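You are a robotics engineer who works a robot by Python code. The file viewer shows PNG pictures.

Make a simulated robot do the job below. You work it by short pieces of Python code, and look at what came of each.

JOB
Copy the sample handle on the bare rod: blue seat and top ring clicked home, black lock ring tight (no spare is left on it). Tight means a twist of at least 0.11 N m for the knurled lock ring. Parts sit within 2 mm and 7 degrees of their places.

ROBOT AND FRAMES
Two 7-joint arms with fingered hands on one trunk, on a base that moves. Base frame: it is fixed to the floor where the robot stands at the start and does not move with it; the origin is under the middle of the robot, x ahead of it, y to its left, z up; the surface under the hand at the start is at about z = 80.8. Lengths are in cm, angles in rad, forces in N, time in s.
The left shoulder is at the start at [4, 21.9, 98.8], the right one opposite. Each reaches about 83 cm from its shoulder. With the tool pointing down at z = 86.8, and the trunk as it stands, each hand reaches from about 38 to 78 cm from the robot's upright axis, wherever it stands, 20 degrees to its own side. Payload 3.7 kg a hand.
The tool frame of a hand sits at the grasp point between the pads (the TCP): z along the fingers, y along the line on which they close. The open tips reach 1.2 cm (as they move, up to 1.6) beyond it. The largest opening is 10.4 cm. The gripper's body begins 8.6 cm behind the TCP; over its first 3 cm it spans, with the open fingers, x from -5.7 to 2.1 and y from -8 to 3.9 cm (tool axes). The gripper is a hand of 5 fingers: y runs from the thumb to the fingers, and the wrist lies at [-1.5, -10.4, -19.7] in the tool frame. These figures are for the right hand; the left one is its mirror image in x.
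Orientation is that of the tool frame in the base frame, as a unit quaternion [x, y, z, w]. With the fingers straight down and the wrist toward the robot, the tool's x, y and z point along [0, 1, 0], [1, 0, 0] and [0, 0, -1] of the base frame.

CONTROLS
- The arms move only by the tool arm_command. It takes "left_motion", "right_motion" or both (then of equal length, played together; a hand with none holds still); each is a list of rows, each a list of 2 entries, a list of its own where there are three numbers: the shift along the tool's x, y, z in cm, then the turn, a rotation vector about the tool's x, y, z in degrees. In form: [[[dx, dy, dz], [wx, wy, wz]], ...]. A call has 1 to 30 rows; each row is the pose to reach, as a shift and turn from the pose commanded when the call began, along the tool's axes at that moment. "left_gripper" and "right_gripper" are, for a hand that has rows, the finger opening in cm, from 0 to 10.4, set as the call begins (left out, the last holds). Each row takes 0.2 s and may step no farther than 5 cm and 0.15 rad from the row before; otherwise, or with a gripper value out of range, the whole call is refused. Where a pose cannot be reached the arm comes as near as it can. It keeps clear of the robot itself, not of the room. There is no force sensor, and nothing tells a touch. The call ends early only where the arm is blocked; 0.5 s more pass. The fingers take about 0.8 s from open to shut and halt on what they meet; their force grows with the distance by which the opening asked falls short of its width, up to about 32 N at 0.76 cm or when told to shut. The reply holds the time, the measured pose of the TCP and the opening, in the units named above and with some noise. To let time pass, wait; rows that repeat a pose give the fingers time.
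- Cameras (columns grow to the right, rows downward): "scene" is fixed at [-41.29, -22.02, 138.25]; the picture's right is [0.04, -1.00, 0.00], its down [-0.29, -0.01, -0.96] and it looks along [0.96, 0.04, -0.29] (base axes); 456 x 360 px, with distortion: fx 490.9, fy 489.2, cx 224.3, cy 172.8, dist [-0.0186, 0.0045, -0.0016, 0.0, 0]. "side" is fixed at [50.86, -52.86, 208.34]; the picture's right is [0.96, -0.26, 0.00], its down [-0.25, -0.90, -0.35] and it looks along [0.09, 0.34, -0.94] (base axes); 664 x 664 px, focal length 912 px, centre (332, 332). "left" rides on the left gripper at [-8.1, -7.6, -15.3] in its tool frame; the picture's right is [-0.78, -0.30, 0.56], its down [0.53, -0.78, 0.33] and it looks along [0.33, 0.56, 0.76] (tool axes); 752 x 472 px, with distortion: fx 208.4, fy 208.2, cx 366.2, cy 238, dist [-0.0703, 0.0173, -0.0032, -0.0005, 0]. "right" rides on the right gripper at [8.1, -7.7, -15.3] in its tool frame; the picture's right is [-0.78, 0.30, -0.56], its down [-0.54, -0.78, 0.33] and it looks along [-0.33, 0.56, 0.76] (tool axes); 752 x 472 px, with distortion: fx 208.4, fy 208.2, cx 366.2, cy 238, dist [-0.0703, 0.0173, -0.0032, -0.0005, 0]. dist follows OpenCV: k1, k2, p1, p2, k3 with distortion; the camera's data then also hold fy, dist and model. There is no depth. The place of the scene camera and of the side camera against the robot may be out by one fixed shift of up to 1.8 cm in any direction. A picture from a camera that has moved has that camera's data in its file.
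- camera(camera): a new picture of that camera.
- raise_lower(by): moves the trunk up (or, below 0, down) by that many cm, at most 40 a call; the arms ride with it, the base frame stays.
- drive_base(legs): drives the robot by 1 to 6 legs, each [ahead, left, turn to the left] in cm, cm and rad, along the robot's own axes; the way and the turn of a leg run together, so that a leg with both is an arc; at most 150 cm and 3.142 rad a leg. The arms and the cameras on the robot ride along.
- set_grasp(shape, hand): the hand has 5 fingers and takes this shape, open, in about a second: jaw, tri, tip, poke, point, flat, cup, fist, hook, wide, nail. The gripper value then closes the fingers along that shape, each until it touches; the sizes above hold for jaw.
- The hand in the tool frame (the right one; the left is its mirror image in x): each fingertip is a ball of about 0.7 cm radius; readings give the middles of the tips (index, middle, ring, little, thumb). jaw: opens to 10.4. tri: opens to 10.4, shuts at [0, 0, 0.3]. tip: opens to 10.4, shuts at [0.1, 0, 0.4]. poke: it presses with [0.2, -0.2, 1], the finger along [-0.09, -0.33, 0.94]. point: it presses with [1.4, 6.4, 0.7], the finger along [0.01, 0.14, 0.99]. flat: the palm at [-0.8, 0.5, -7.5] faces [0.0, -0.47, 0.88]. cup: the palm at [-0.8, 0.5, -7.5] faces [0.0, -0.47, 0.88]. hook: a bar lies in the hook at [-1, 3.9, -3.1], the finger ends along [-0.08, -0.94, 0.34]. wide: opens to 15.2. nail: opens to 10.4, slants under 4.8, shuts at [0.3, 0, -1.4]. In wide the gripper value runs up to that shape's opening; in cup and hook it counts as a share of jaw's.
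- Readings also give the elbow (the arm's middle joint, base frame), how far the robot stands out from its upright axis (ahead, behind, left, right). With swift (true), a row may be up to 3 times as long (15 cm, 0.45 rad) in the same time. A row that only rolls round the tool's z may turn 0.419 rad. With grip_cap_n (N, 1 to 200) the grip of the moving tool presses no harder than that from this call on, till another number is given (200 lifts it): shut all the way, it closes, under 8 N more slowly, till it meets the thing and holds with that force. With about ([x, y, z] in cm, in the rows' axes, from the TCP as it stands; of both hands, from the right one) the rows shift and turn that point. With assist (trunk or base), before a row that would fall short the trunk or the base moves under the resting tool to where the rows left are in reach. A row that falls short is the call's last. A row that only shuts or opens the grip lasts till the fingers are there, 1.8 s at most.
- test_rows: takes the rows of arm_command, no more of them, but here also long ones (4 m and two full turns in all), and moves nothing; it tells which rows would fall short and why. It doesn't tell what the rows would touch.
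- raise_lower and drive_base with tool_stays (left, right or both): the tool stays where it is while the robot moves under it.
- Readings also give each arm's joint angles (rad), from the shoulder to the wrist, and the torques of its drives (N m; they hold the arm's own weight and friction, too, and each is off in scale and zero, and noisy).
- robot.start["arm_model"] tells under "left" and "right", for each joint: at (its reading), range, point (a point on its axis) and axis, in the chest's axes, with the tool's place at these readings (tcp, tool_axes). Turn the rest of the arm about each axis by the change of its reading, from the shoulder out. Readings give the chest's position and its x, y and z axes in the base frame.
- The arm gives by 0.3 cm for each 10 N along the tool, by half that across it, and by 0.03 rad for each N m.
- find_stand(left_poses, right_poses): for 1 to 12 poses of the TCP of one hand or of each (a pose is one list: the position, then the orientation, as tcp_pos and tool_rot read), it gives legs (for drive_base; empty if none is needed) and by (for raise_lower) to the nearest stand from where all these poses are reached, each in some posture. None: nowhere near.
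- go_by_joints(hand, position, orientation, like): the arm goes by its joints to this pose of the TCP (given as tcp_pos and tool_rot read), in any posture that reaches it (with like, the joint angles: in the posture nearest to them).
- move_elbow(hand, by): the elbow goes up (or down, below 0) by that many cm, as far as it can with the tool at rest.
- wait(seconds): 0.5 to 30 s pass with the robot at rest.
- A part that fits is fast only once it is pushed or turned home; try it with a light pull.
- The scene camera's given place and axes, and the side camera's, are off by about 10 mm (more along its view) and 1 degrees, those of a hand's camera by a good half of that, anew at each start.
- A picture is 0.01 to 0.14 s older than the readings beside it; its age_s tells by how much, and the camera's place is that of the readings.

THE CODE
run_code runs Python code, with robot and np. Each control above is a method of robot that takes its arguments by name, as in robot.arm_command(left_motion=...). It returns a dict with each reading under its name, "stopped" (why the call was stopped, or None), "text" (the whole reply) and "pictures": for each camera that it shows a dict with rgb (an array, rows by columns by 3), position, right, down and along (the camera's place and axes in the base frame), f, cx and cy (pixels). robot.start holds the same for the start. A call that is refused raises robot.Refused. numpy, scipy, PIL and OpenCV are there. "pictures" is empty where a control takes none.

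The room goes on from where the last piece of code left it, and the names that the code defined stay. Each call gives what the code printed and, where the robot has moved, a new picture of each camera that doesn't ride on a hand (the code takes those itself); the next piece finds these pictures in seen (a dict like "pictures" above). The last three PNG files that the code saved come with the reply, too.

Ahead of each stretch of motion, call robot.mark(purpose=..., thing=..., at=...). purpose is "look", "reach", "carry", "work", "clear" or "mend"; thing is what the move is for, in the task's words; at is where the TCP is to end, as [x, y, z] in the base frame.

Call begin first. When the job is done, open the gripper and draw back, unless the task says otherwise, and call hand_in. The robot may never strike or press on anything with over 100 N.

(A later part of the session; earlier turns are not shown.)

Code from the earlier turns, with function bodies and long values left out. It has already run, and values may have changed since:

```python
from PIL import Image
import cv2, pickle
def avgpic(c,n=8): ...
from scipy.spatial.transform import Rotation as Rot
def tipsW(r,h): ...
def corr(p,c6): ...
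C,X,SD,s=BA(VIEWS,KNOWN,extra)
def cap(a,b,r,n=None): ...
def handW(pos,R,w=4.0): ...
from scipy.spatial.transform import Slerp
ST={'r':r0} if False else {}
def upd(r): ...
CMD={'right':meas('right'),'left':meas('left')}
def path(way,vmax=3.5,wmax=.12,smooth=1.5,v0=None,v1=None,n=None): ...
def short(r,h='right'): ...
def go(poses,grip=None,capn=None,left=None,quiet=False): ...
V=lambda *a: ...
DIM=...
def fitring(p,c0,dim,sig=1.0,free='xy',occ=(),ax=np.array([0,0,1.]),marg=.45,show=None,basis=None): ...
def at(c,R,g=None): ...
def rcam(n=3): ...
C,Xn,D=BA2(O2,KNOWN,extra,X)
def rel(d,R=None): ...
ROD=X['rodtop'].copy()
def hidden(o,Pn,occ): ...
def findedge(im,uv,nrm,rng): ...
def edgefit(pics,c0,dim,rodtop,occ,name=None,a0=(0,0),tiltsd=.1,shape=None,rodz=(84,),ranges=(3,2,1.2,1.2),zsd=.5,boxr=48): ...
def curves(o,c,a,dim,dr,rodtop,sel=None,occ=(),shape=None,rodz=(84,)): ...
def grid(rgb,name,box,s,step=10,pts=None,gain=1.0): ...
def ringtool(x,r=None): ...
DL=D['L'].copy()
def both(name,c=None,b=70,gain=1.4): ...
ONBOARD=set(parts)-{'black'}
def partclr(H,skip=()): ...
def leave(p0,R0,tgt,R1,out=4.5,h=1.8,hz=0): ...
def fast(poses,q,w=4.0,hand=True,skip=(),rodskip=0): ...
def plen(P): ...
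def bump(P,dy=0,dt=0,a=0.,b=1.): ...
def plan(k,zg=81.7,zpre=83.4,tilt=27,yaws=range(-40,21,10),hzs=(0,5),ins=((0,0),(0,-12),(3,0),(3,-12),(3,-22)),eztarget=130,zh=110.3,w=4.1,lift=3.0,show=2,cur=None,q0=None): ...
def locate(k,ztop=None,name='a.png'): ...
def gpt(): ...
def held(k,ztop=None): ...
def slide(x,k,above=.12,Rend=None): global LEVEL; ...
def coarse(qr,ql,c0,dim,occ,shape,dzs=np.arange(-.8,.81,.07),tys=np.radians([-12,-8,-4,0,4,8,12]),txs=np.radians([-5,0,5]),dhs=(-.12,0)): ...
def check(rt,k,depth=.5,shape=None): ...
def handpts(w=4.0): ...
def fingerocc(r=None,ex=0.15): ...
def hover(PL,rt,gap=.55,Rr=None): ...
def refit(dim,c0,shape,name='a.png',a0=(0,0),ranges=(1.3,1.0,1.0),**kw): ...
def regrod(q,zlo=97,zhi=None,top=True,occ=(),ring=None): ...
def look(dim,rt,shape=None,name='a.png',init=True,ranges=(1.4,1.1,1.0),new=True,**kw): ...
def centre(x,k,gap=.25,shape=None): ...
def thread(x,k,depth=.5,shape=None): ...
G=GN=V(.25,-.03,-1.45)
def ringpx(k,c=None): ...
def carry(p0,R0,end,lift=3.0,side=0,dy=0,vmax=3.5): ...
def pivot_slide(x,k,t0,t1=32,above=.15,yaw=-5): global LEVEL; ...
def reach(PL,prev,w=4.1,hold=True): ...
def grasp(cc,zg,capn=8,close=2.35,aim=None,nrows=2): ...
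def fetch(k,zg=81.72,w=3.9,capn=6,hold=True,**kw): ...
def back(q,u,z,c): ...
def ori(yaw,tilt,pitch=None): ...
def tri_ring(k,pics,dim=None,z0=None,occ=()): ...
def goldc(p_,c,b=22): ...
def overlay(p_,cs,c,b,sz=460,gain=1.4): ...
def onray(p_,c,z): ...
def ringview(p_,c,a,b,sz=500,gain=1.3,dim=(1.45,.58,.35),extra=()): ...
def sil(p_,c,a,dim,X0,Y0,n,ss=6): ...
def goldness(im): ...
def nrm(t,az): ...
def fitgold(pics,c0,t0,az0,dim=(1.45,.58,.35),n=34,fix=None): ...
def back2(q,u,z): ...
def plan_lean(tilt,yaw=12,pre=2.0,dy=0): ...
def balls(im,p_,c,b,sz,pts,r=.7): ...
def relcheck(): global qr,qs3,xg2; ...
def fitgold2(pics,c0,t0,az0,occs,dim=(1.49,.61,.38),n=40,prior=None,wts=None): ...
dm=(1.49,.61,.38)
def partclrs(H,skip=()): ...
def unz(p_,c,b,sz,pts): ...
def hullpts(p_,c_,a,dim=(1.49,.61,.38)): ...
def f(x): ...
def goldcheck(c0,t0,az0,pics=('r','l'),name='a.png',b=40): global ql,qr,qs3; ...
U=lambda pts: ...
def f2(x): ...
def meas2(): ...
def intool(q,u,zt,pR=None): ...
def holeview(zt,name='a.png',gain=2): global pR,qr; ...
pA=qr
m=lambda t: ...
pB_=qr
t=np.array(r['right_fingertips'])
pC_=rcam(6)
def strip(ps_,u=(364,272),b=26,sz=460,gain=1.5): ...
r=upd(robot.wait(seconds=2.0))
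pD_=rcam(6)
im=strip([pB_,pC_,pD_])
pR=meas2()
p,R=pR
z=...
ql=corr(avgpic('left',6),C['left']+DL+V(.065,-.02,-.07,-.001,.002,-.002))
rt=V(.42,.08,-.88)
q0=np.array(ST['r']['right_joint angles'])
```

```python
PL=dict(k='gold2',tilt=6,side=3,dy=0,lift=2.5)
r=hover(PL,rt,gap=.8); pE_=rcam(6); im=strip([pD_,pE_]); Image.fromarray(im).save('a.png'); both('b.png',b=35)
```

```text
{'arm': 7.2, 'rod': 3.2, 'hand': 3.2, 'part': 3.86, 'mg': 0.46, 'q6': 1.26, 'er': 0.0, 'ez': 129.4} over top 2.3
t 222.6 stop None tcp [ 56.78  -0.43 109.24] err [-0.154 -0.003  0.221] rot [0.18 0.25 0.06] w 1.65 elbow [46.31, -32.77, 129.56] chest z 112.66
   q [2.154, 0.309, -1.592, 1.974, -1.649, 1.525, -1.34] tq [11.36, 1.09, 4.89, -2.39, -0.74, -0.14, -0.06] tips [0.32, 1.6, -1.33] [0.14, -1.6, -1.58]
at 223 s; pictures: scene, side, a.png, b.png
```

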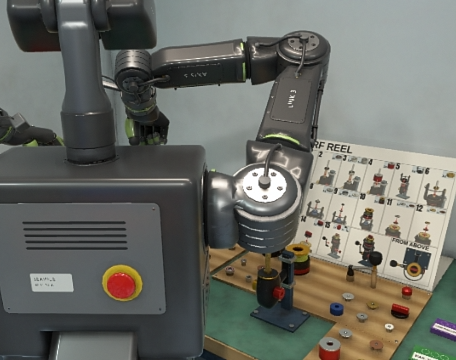

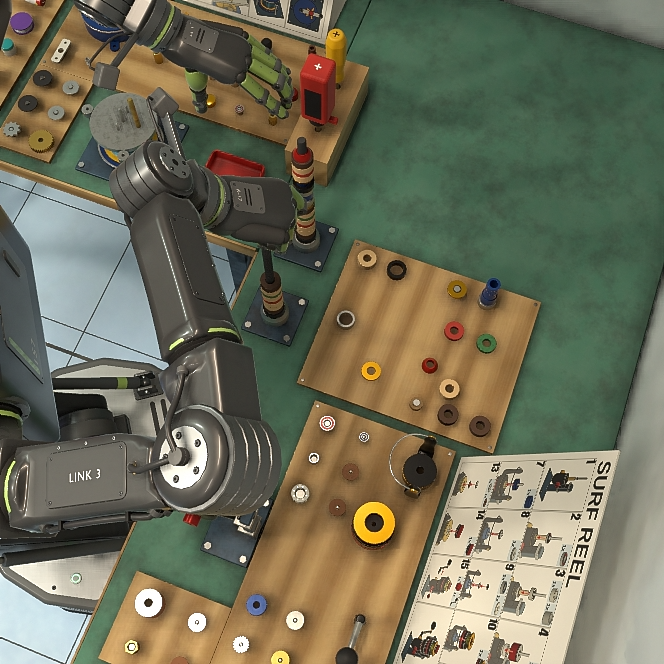

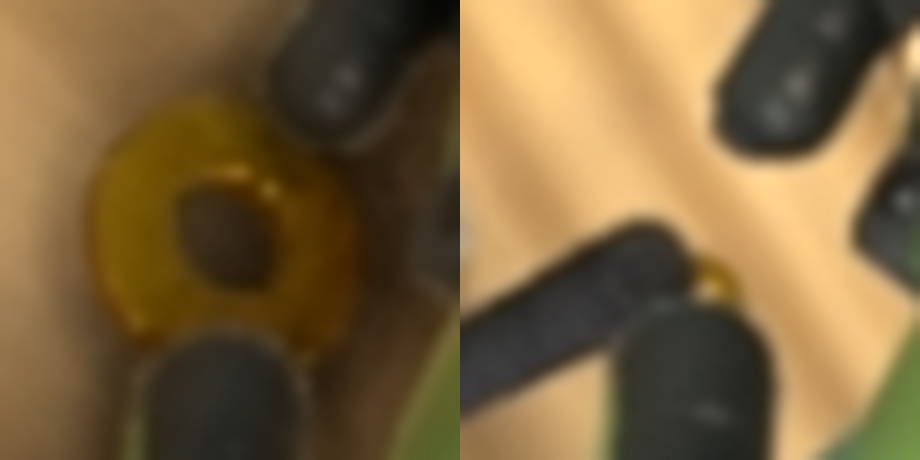

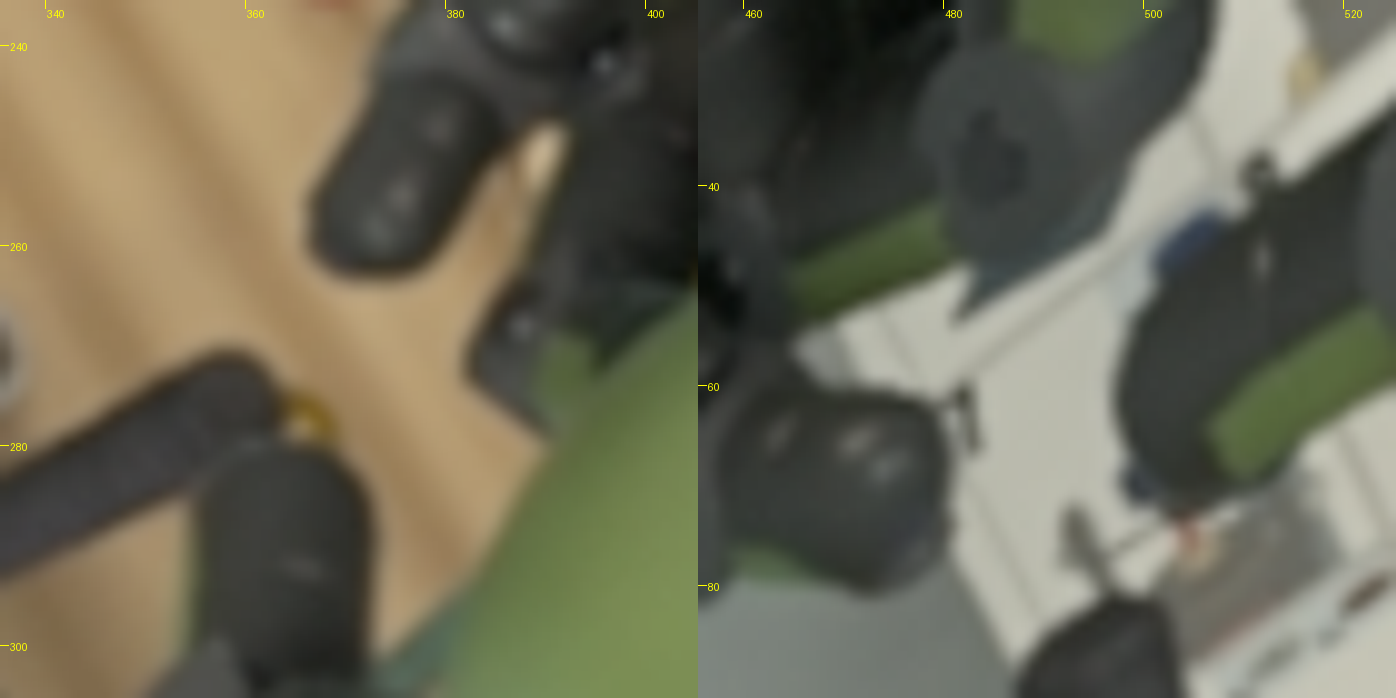

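```python
qs3=corr(avgpic('side',8),C['side']); c=back2(qs3,(371,371),81.05); cc=fitring(qs3,c,DIM['gold'],.7,'xy')[0]; print(cc); X['gold2']=cc; ONBOARD.add('gold2')
VC=3.5; SHAPE='nail'; G=GN
PL=plan('gold2',zg=81.45,zpre=83.2,w=3.9,tilt=0,yaws=range(-25,11,5),hzs=(0,5),ins=((0,0),),show=3)
q0=np.array(ST['r']['right_joint angles'])
cur=CMD['right']
for yaw in (-15,-5,5):
    R1=ori(yaw,0); pre=at(V(*cc[:2],83.2),R1); m=lambda t:Slerp([0,1],Rot.from_matrix([cur[1],R1]))(t).as_matrix()
    pa=path([cur,(cur[0]+[1,-2.5,1.0],m(.05)),(cur[0]+[4,-7,-.5],m(.25)),(pre[0]+[0,0,4],R1),pre],smooth=1.1)
    g=at(V(*cc[:2],81.45),R1); g2=at(V(*X['cone'][:2],82.6),R1)
    q1,a=fast(pa+[g],q0,3.9,skip=('gold2',),rodskip=1); q2_,b=fast(path([g,g2]),q1,2.4,skip=('gold2','cone')); print(yaw,len(pa),a,b,partclrs(handW(*g2,3.9)))
Image.fromarray(np.concatenate([overlay(qs3,[(cc,1.49,(0,255,255))],cc,18,500,1.1),overlay(qs3,[(X['cone'],.78,(0,255,255))],X['cone'],18,500,1.2)],1)).save('a.png')
```

```text
[ 68.394 -12.791  81.05 ]
gold2 cost 37.8 yaw -25 hz 5 side 0 dy 0 {'arm': 4.9, 'rod': 2.0, 'hand': 5.7, 'part': 2.36, 'mg': 0.48, 'q6': 1.31, 'er': 0.0, 'ez': 113.4} {'arm': 4.1, 'rod': 3.0, 'hand': 5.4, 'part': 3.27, 'mg': 0.4, 'q6': 1.32, 'er': 0.0, 'ez': 130.0}
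gold2 cost 44.8 yaw -20 hz 5 side 0 dy 0 {'arm': 5.7, 'rod': 1.4, 'hand': 5.7, 'part': 2.21, 'mg': 0.48, 'q6': 1.27, 'er': 0.0, 'ez': 113.2} {'arm': 4.9, 'rod': 2.1, 'hand': 5.3, 'part': 3.17, 'mg': 0.4, 'q6': 1.28, 'er': 0.0, 'ez': 130.0}
gold2 cost 50.7 yaw 10 hz 5 side 0 dy 0 {'arm': 7.1, 'rod': 1.6, 'hand': 6.4, 'part': 2.73, 'mg': 0.47, 'q6': 0.95, 'er': 0.0, 'ez': 111.4} {'arm': 7.4, 'rod': 1.3, 'hand': 6.0, 'part': 3.58, 'mg': 0.43, 'q6': 0.96, 'er': 0.0, 'ez': 130.4}
-15 14 {'arm': 6.3, 'rod': 0.6, 'hand': 5.7, 'part': 2.13, 'mg': 0.48, 'q6': 1.23, 'er': 0.0, 'ez': 112.9} {'arm': 5.7, 'rod': 4.6, 'hand': 5.1, 'part': 1.6, 'mg': 0.52, 'q6': 1.06, 'er': 0.0, 'ez': 112.8} {'cone': 0.84}
-5 14 {'arm': 6.6, 'rod': 0.3, 'hand': 6.0, 'part': 2.18, 'mg': 0.48, 'q6': 1.12, 'er': 0.0, 'ez': 112.3} {'arm': 6.0, 'rod': 3.7, 'hand': 5.3, 'part': 1.74, 'mg': 0.5, 'q6': 0.95, 'er': 0.0, 'ez': 112.6} {'cone': 0.84}
5 14 {'arm': 7.0, 'rod': 1.0, 'hand': 6.3, 'part': 2.49, 'mg': 0.46, 'q6': 1.01, 'er': 0.0, 'ez': 111.8} {'arm': 6.2, 'rod': 3.8, 'hand': 5.7, 'part': 1.79, 'mg': 0.49, 'q6': 0.84, 'er': 0.0, 'ez': 112.3} {'cone': 0.84}
at 223 s; pictures: a.png
```

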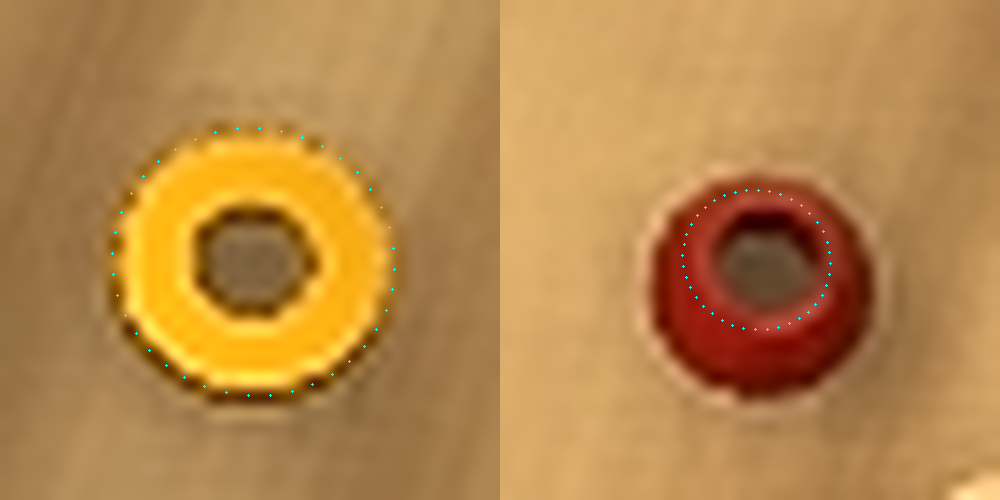

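```python
R1=ori(0,0); AIM=V(.215,-.04,-1.43); err=V(-.17,0,.1); pre=at(V(*cc[:2],83.0)-err,R1,AIM); m=lambda t:Slerp([0,1],Rot.from_matrix([cur[1],R1]))(t).as_matrix()
pa=path([cur,(cur[0]+[1.2,-2.5,1.0],m(.05)),(V(66.5,-13,105),m(.5)),(pre[0]+[0,-.5,5],R1),pre],smooth=1.3)
q1,a=fast(pa,q0,3.9,skip=('gold2',),rodskip=1); print(len(pa),a); assert a['rod']>1.5 and a['arm']>3
robot.mark(purpose='mend',thing='gold ring',at=np.round(pre[0]-[0,0,1.5],1).tolist())
r=go(pa,grip=3.9,capn=20)
qr=rcam(6); pR=meas2(); print(pR[0]-CMD['right'][0])
for k in ('gold2','cone','silver','red1'):
    print(k,tri_ring(k,[(qr,fingerocc()),(qs3,())]))
cc=fitring(qr,V(*cc[:2],81.1),DIM['gold'],.7,'xy',occ=fingerocc())[0]; print(cc)
Image.fromarray(np.concatenate([overlay(qr,[(cc,1.49,(0,255,255)),(cc,.61,(255,0,255))],cc,30,600,1.3),overlay(qr,[(X['cone'],.74,(0,255,255))],X['cone'],18,600,1.3)],1)).save('a.png')
```

```text
15 {'arm': 7.1, 'rod': 2.9, 'hand': 6.2, 'part': 3.19, 'mg': 0.49, 'q6': 1.09, 'er': 0.0, 'ez': 112.4}
t 226.0 stop None tcp [ 68.39 -13.22  81.55] err [-0.214 -0.214  0.08 ] rot [-0.08  0.08 -0.16] w 3.82 elbow [48.52, -40.24, 112.41] chest z 112.55
   q [1.585, 0.562, -1.965, 1.838, -2.368, 1.107, -1.553] tq [14.27, -0.46, 5.75, 0.96, -0.72, -0.14, 0.05] tips [0.04, 2.66, -1.42] [0.18, -2.68, -1.53]
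[-0.218  0.023 -0.019]
gold2 (array([ 68.442, -12.709,  80.817]), [array([-0. ,  0.1]), array([ 0.1, -0.1])], [np.float64(6.2), np.float64(18.2)])
cone (array([ 76.993, -14.175,  81.656]), [array([0. , 0.3]), array([ 0.1, -0.2])], [np.float64(10.2), np.float64(14.3)])
silver (array([66.924, -4.025, 81.444]), [array([0.1, 0.9]), array([ 0.2, -0.4])], [np.float64(5.0), np.float64(16.2)])
red1 (array([82.134, -9.822, 81.304]), [array([0.2, 0.7]), array([ 0.1, -0.6])], [np.float64(4.4), np.float64(10.3)])
[ 68.322 -12.579  81.1  ]
at 226 s; pictures: scene, side, a.png
```

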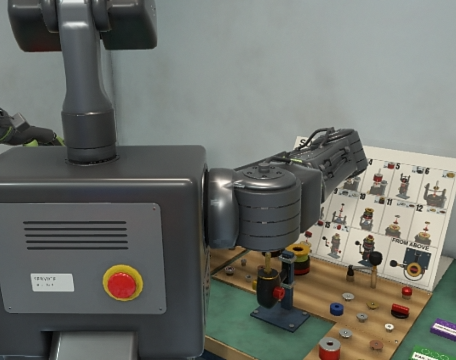

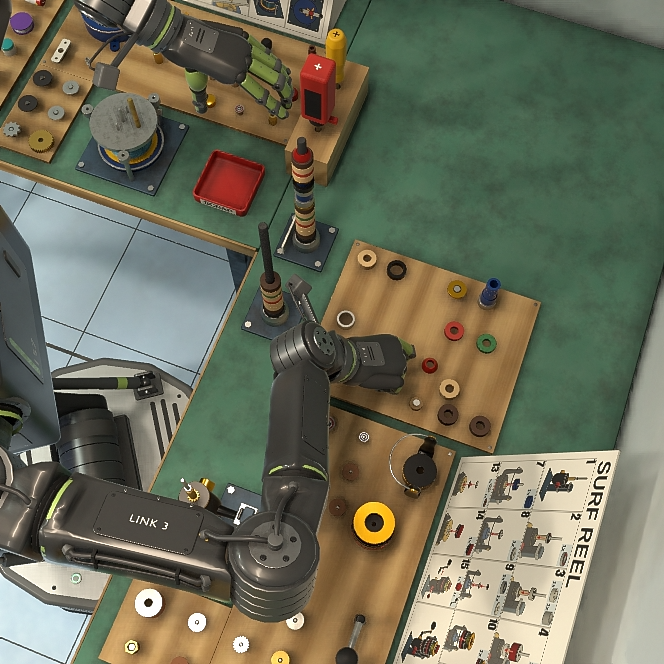

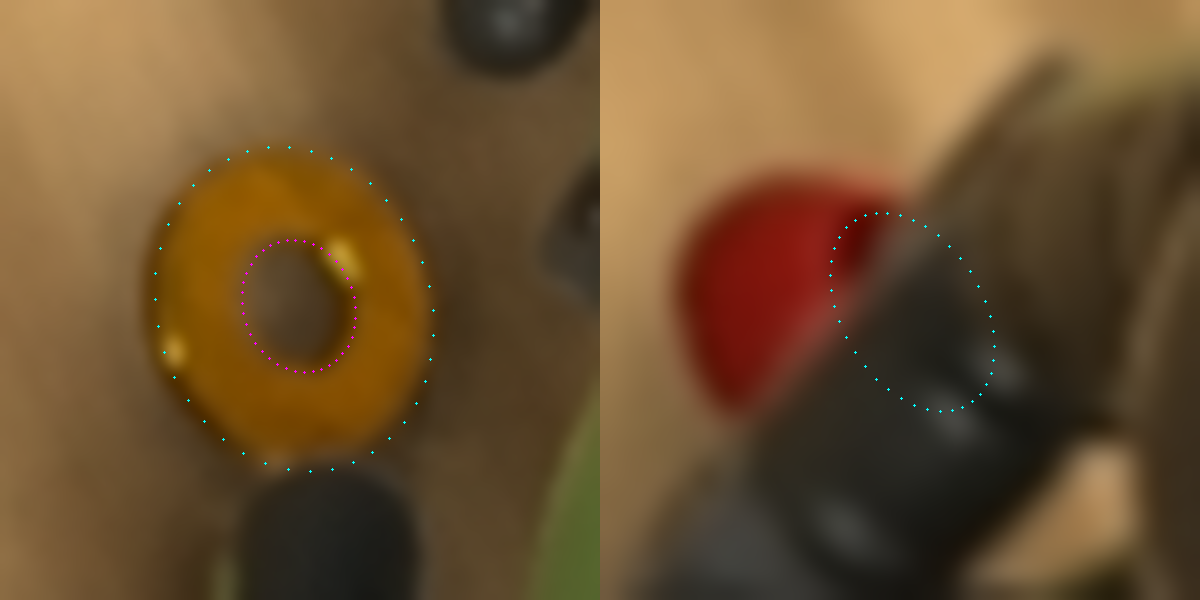

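```python
cg=onray(qr,cc,80.93); p,R=pR; a=p+R@AIM; d=np.r_[cg[:2]-a[:2],-1.75]; print(cg,d)
r=go([rel(d*[.8,.8,.35]),rel(d*[1,1,.7]),rel(d*[1,1,.92]),rel(d)]); ag=V(0,0,1.)
c_=holeview(-.9,gain=1.6)
cc=fitring(qr,c_+[0,0,.19],DIM['gold'],.7,'xy',occ=fingerocc())[0]; print('in tool',pR[1].T@(cc-pR[0]))
```

```text
[ 68.402 -12.659  80.93 ] [ 0.054  0.108 -1.75 ]
t 227.0 stop None tcp [ 68.57 -12.86  80.11] err [-0.088  0.039  0.39 ] rot [ 0.24 -0.24  0.16] w 3.91 elbow [48.71, -39.82, 111.53] chest z 112.73
   q [1.552, 0.548, -1.972, 1.813, -2.407, 1.093, -1.534] tq [11.88, -1.57, 4.39, 0.75, -0.3, -0.18, -0.05] tips [0.1, 2.55, -1.35] [0.18, -2.68, -1.53]
err [-0.09   0.145  0.299]
in tool [ 0.076 -0.249 -1.091]
at 227 s; pictures: scene, side, a.png
```

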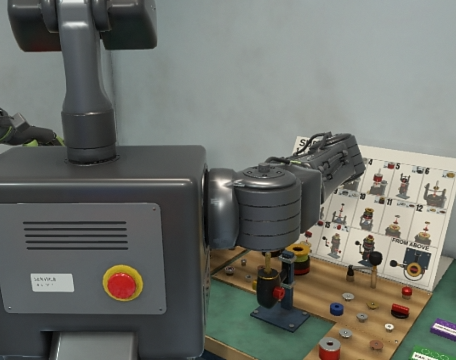

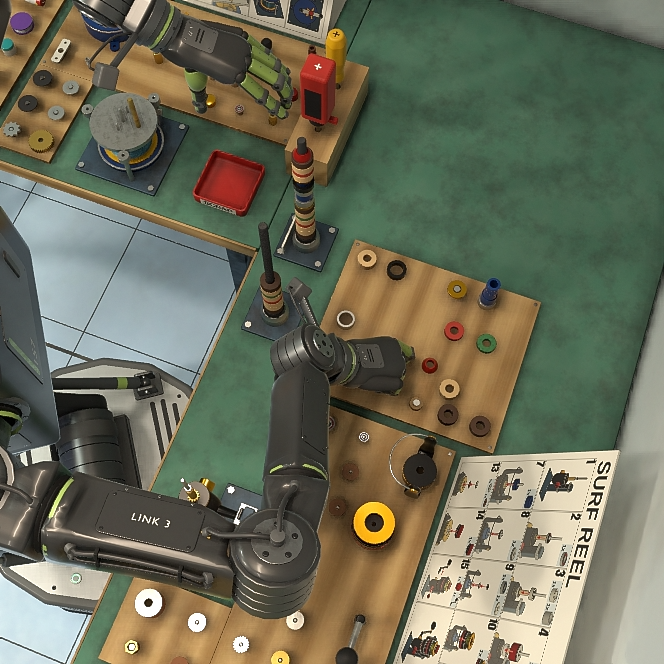

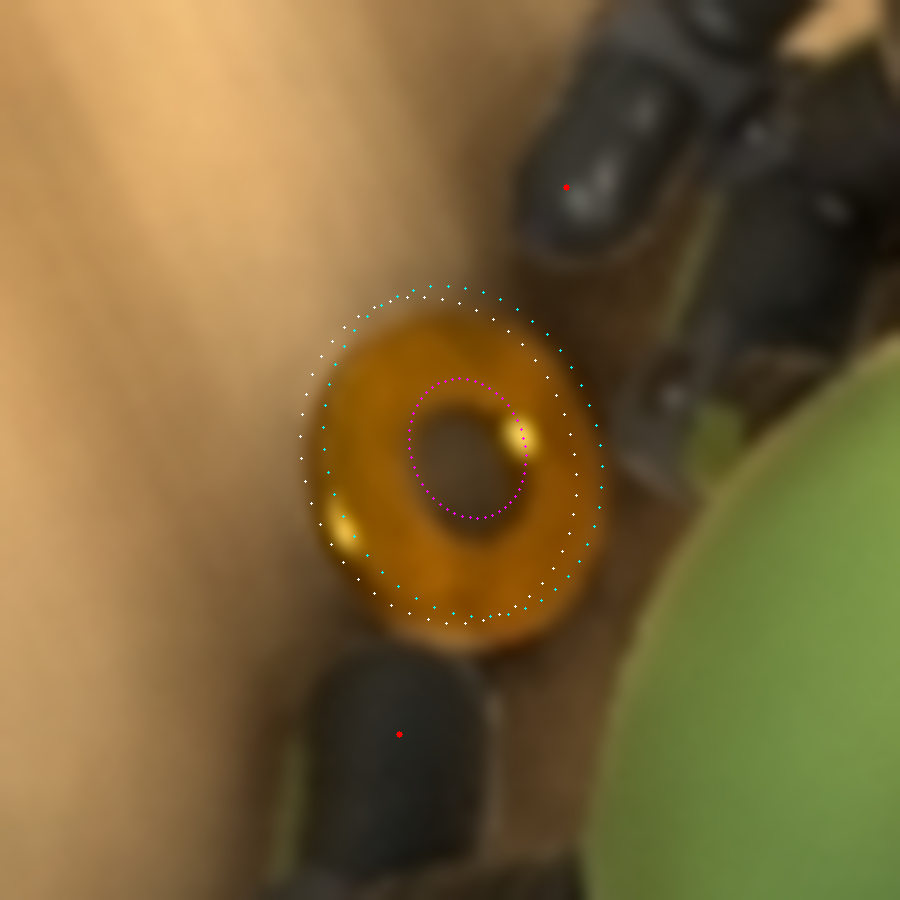

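```python
r=go([CMD['right']]*4,grip=1.7,capn=4.5); t=np.array(r['right_fingertips']); print('gap',np.linalg.norm(t[0]-t[4]))
assert 3.6<np.linalg.norm(t[0]-t[4])<4.25
pA=rcam(4); pR=meas2(); cA=fitring(pA,pR[0]+pR[1]@V(.15,-.04,-1.09),DIM['gold'],.7,'xy',occ=fingerocc())[0]; rtA=pR[1].T@(cA-pR[0]); print(rtA)
mv=pR[1]@(rtA-V(.076,-.249,-1.091))   # how far the ring slid while the fingers closed
D=V(76.86-68.39,-14.09+12.79,0)-mv*[1,1,0]; print(D)
robot.mark(purpose='mend',thing='gold ring',at=np.round(CMD['right'][0]+D+[0,0,1.6],1).tolist())
pa=[rel(D*s_+[0,0,z_]) for s_,z_ in zip([0,.08,.33,.66,.92,1],[.8,1.5,1.95,2.05,1.95,1.75])]
r=go(pa); t=np.array(r['right_fingertips']); print('gap',np.linalg.norm(t[0]-t[4]))
pB_=rcam(4); im=strip([pA,pB_],b=32,sz=640); im[::40]=(im[::40]*.6+100).astype(np.uint8); im[:,::40]=(im[:,::40]*.6+100).astype(np.uint8); Image.fromarray(im).save('a.png'); both('b.png',b=30)
```

```text
t 228.4 stop None tcp [ 68.52 -12.83  80.05] err [-0.138  0.069  0.33 ] rot [ 0.16 -0.16  0.16] w 2.64 elbow [48.52, -39.8, 111.36] chest z 112.72
   q [1.552, 0.546, -1.972, 1.812, -2.405, 1.091, -1.536] tq [13.06, -0.28, 4.6, 0.96, -0.17, -0.15, -0.05] tips [0.22, 2.03, -1.47] [0.22, -1.95, -1.49]
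gap 3.9800502509390503
[ 0.037  0.077 -1.09 ]
[ 8.144 -1.262  0.   ]
t 230.1 stop None tcp [ 76.73 -14.2   81.65] err [-0.072 -0.039  0.18 ] rot [0.   0.16 0.  ] w 2.46 elbow [49.63, -37.8, 112.27] chest z 112.68
   q [1.581, 0.473, -1.957, 1.485, -2.21, 0.93, -1.794] tq [15.79, -0.54, 5.91, 0.3, -0.61, -0.23, 0.02] tips [0.24, 1.96, -1.45] [0.22, -1.95, -1.49]
gap 3.9102557461117553
at 230 s; pictures: scene, side, a.png, b.png
```

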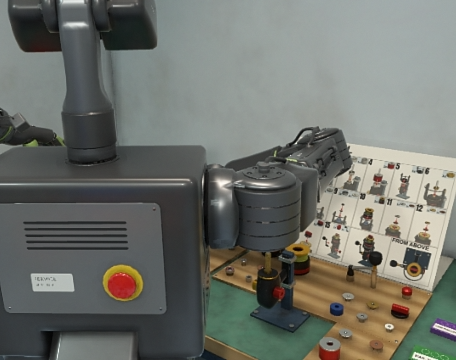

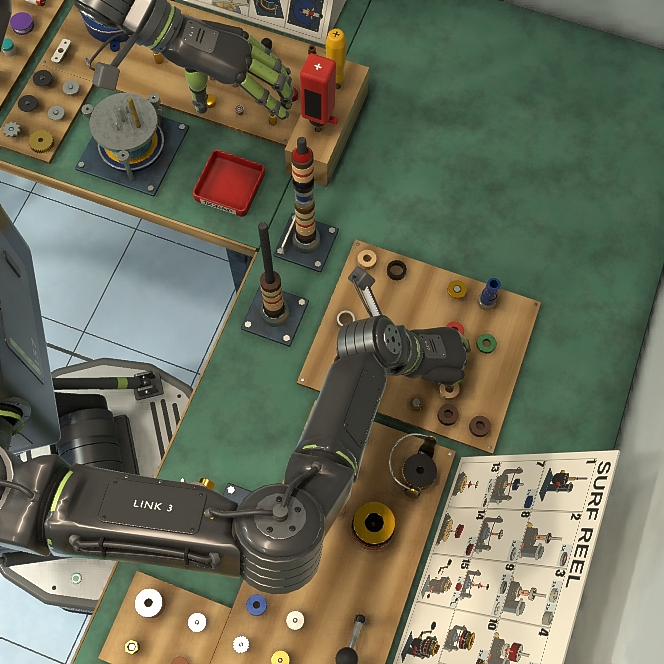

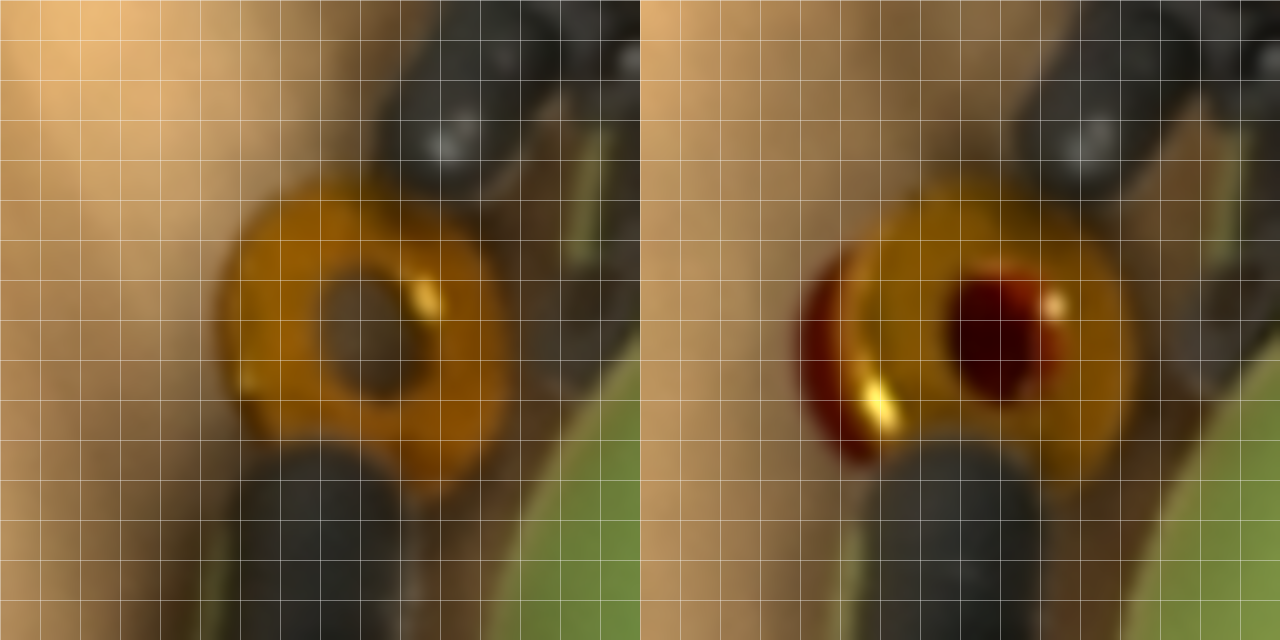

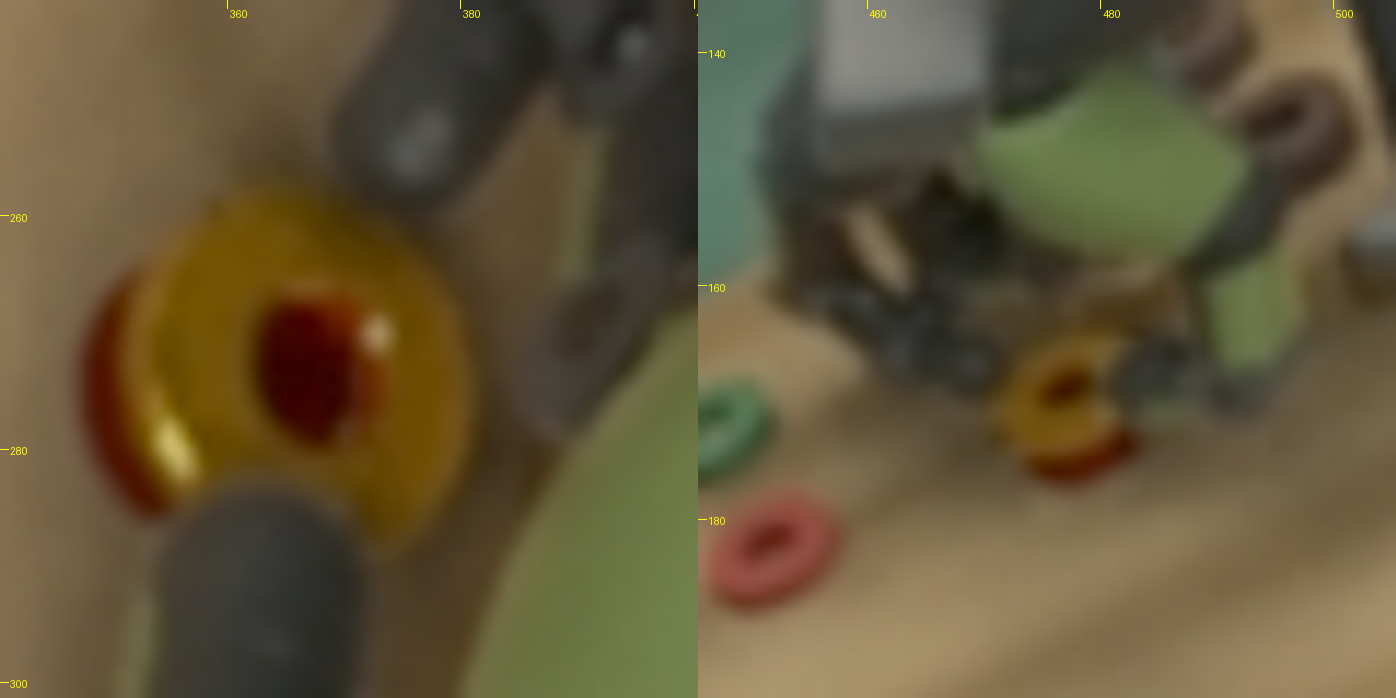

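```python
pr,pl=ST['pics']; qr=corr(pr,C['right']); ql=corr(pl,C['left']+DL+V(.065,-.02,-.07,-.001,.002,-.002)); pR=meas2(); p,R=pR
for k in ('red1','green2','silver'): print(k,tri_ring(k,[(qr,fingerocc()),(qs3,())])[0],tri_ring(k,[(ql,()),(qs3,())])[0])
cr=p+R@V(.1,.08,-.72); print(cr)
cs=[(cr+[0,0,.19],1.45,(0,255,255)),(cr+[0,0,.19],.63,(255,0,255)),(cr-[0,0,.19],1.45,(255,255,255)),(V(76.88,-14.1,80.85),1.18,(0,255,0))]
Image.fromarray(np.concatenate([overlay(qr,cs,cr,24,700,1.6),overlay(ql,cs,cr,14,700,1.6)],1)).save('a.png')
```

```text
red1 [82.088 -9.906 81.361] [82.11  -9.878 81.255]
green2 [ 86.143 -13.005  81.354] [ 86.204 -12.944  81.18 ]
silver [66.871 -4.087 81.471] [66.865 -4.121 81.578]
[ 76.789 -14.09   82.158]
at 230 s; pictures: a.png
```

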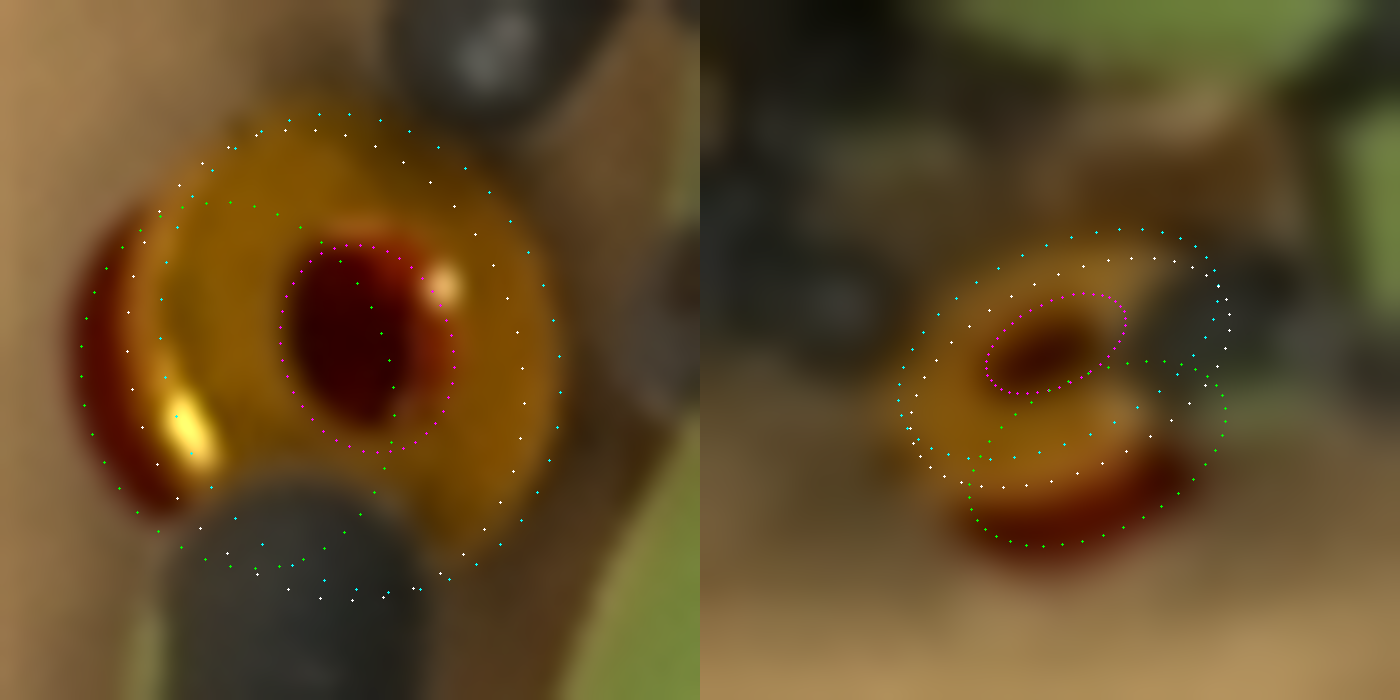

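```python
go([rel([0,0,-.2]),rel([0,0,-.36])],quiet=True)
r=go([CMD['right'],rel([0,0,.1]),rel([0,0,.7]),rel([0,0,1.8]),rel([0,0,2.6]),rel([0,0,2.8])],grip=3.9,capn=20)
r=upd(robot.set_grasp(shape='tri',hand='right')); short(r); print(np.array(r['right_fingertips']))
both('b.png',c=V(76.87,-14.1,82),b=50)
```

```text
t 232.9 stop None tcp [ 76.65 -14.3   84.04] err [-0.152 -0.139  0.13 ] rot [0. 0. 0.] w 3.99 elbow [49.59, -38.1, 113.63] chest z 112.68
   q [1.625, 0.487, -1.939, 1.513, -2.169, 0.963, -1.82] tq [16.41, -0.65, 6.0, -0.19, -0.51, -0.21, -0.04] tips [0.04, 2.66, -1.45] [0.19, -2.81, -1.49]
t 233.8 stop None tcp [ 76.66 -14.3   84.02] err [-0.142 -0.139  0.11 ] rot [0. 0. 0.] w 9.73 elbow [49.59, -38.1, 113.63] chest z 112.68
   q [1.625, 0.487, -1.939, 1.513, -2.168, 0.963, -1.82] tq [16.38, -0.91, 5.8, 0.31, -0.58, -0.27, 0.02] tips [0.78, 5.74, 0.21] [0.17, -5.74, 0.22]
[[ 0.78  5.74  0.21]
 [-0.89  5.44  0.39]
 [-2.44 -0.67 -5.59]
 [-3.64 -0.83 -6.23]
 [ 0.17 -5.74  0.22]]
at 234 s; pictures: scene, side, b.png
```

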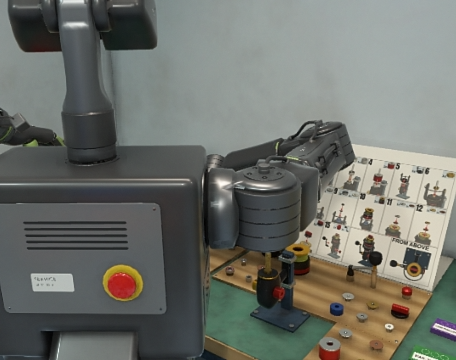

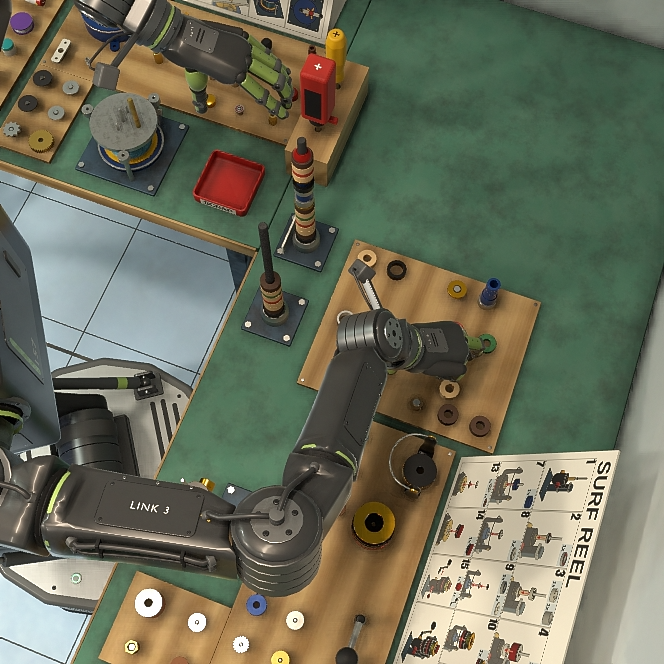

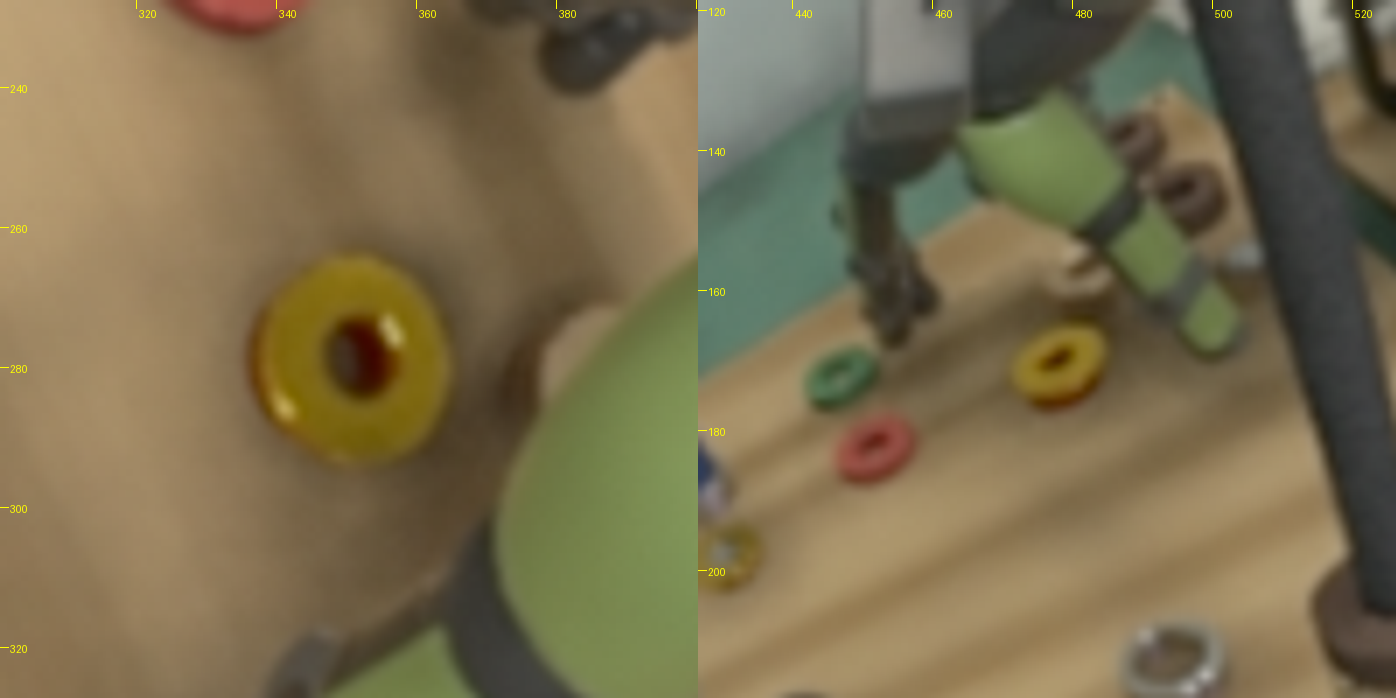

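```python
SHAPE='tri'; G=V(0,-.05,.33)
_handpts=handpts
def handpts(w=4.0):
    if SHAPE!='tri': return _handpts(w)
    a=w/2+.7
    F=np.r_[cap([.8,a,.35],[1.1,a+.6,-3],.8),cap([1.1,a+.6,-3],[1.3,2.8,-7],1.0),cap([0,-a,.3],[0,-a-1,-4],.85),cap([0,-a-1,-4.5],[.5,-3.5,-8],1.7),cap([-.9,a,.35],[-.8,a+.8,-3],.8),cap([-.8,a+.8,-3],[-.6,3,-7],1.0)]
    return np.r_[F,cap([-2.6,2.5,-3.5],[-2.5,0,-3.8],.85),cap([-4.2,1.8,-4.3],[-3.9,-.2,-4.5],.85),
      cap([.4,2,-8.3],[-4.1,1.2,-7.8],1.7),cap([.2,-1,-10.2],[-3.8,-1.5,-10.2],1.9),cap([-.5,-3.5,-11.5],[-3,-3.5,-11.5],2.5),
      cap([-1.5,-5.5,-13.3],[-1.5,-8,-16.6],3.5),cap([8.1,-7.7,-15.3],[8.6,-8.5,-16.3],1.9),cap([8.1,-8,-16],[0,-7.5,-15.5],.9)]
qr=corr(ST['pics'][0],C['right']); pR=meas2(); p,R=pR
cg,e,_=tri_ring('gold2',[(qr,()),(corr(ST['pics'][1],C['left']+DL+V(.065,-.02,-.07,-.001,.002,-.002)),())],z0=82.05) if X.update(gold2=V(76.87,-14.1,82.05)) is None else 0
print(cg,e); cg=fitring(qr,V(76.87,-14.1,82.05),DIM['gold'],.7,'xy')[0]; print(cg,p+R@G,tri_ring('red1',[(qr,()),(qs3,())])[0])
d=np.r_[cg[:2]-(p+R@V(.05,-.05,.33))[:2],81.55-gpt()[2]]; print(d)
robot.mark(purpose='reach',thing='gold ring',at=np.round(CMD['right'][0]+d,1).tolist())
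r=go([rel(d*[.3,.3,.02]),rel(d*[.6,.6,.08]),rel(d*[.9,.9,.25]),rel(d*[1,1,.55]),rel(d*[1,1,.85]),rel(d)],grip=3.8,capn=30); print(np.array(r['right_fingertips']),tipsW(r,'right')[[0,1,4]])
both('b.png',c=cg,b=35); qr=corr(ST['pics'][0],C['right']); pR=meas2(); cc=fitring(qr,cg,DIM['gold'],.7,'xy',occ=fingerocc())[0]; print('in tool',pR[1].T@(cc-pR[0]))
```

```text
[ 77.126 -14.333  81.45 ] [array([-0.3, -0.7]), array([ 0.3, -0.2])]
[ 76.803 -14.122  82.05 ] [ 76.64 -14.28  83.61] [82.036 -9.972 81.522]
[ 0.163  0.108 -2.14 ]
t 236.9 stop None tcp [ 76.92 -14.11  81.94] err [-0.045 -0.058  0.17 ] rot [0. 0. 0.] w 3.66 elbow [49.57, -38.01, 112.41] chest z 112.69
   q [1.585, 0.468, -1.948, 1.477, -2.199, 0.935, -1.806] tq [15.38, -0.16, 5.32, 0.2, -0.39, -0.1, -0.05] tips [0.86, 2.62, 0.45] [0.03, -2.71, 0.39]
[[ 0.86  2.62  0.45]
 [-0.9   2.63  0.35]
 [-2.52 -0.71 -5.52]
 [-3.64 -0.83 -6.23]
 [ 0.03 -2.71  0.39]] [[ 79.54 -13.25  81.49]
 [ 79.55 -15.01  81.59]
 [ 74.21 -14.08  81.55]]
in tool [-0.128 -0.074 -0.16 ]
at 237 s; pictures: scene, side, b.png
```

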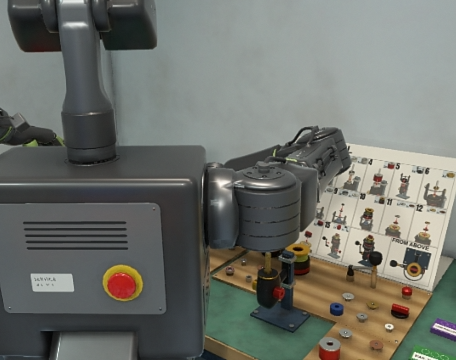

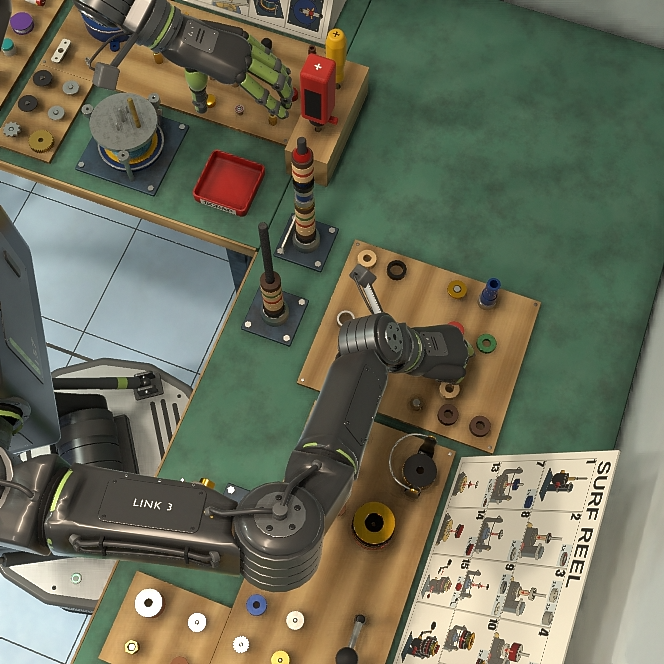

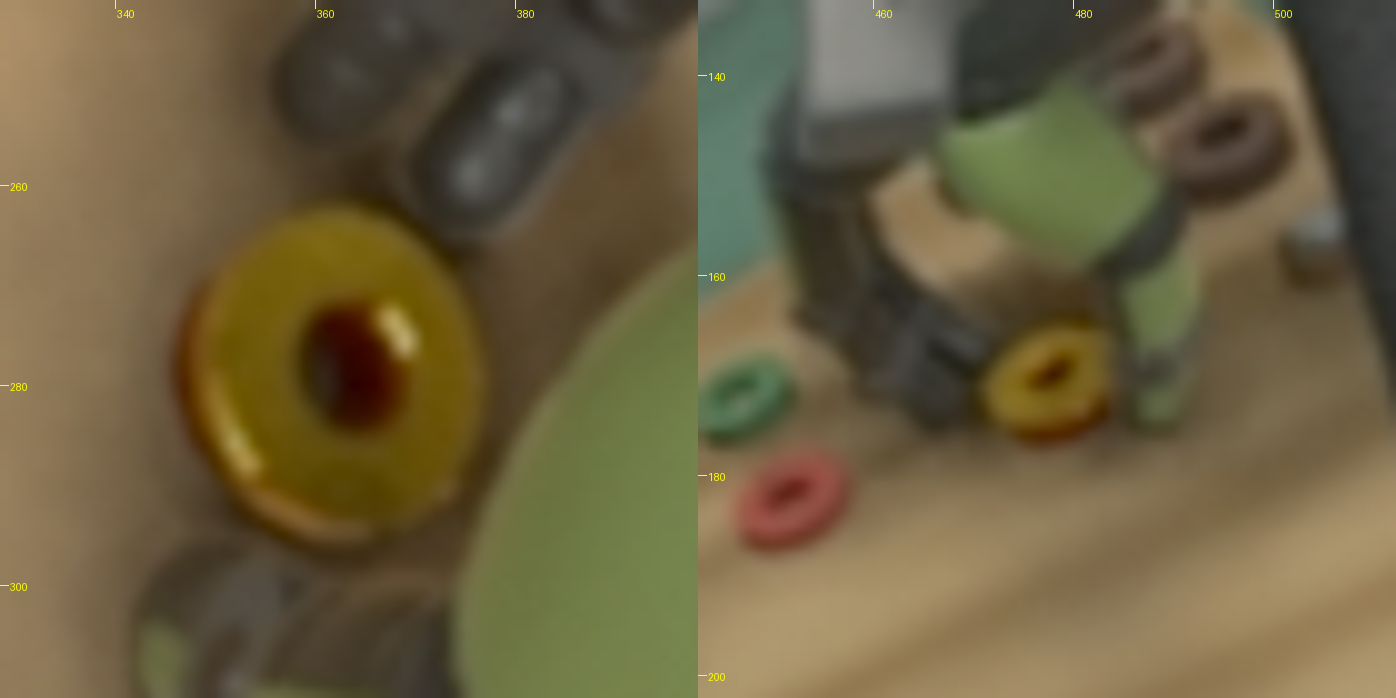

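```python
r=go([rel([0,-.16,-.05])]*6,grip=2.15,capn=3); print(np.array(r['right_fingertips'])); pA=rcam(4)
t=np.array(r['right_fingertips']); assert t[0,1]-t[4,1]<4.2
robot.mark(purpose='carry',thing='gold ring',at=[56.9,-.2,104])
r=go([rel([0,0,z_]) for z_ in (.3,.8,1.4,1.9,2.1)]); print(np.array(r['right_fingertips'])); pB_=rcam(4)
im=strip([pA,pB_],u=(364,276),b=32,sz=640); im[::40]=(im[::40]*.6+100).astype(np.uint8); im[:,::40]=(im[:,::40]*.6+100).astype(np.uint8); Image.fromarray(im).save('a.png'); both('b.png',b=30)
```

```text
t 238.5 stop None tcp [ 76.85 -14.24  81.89] err [-0.115 -0.028  0.17 ] rot [0. 0. 0.] w 2.12 elbow [49.8, -37.75, 112.15] chest z 112.68
   q [1.585, 0.473, -1.95, 1.48, -2.201, 0.934, -1.806] tq [15.28, -0.93, 5.49, 0.1, -0.3, -0.11, -0.09] tips [0.96, 1.66, 0.32] [0.01, -1.42, 0.15]
[[ 0.96  1.66  0.32]
 [-0.97  1.69  0.34]
 [-2.33 -0.72 -6.08]
 [-3.57 -0.71 -6.65]
 [ 0.01 -1.42  0.15]]
t 239.9 stop None tcp [ 76.7  -14.23  84.05] err [-0.265 -0.018  0.23 ] rot [0. 0. 0.] w 1.98 elbow [49.37, -38.03, 113.67] chest z 112.68
   q [1.621, 0.485, -1.936, 1.504, -2.166, 0.962, -1.827] tq [16.63, -0.35, 5.53, -0.14, -0.51, -0.25, 0.01] tips [0.85, 1.67, 0.4] [0.03, -1.85, 0.3]
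[[ 0.85  1.67  0.4 ]
 [-0.88  1.83  0.41]
 [-2.48 -0.7  -5.73]
 [-3.7  -0.84 -6.21]
 [ 0.03 -1.85  0.3 ]]
at 240 s; pictures: scene, side, a.png, b.png
```

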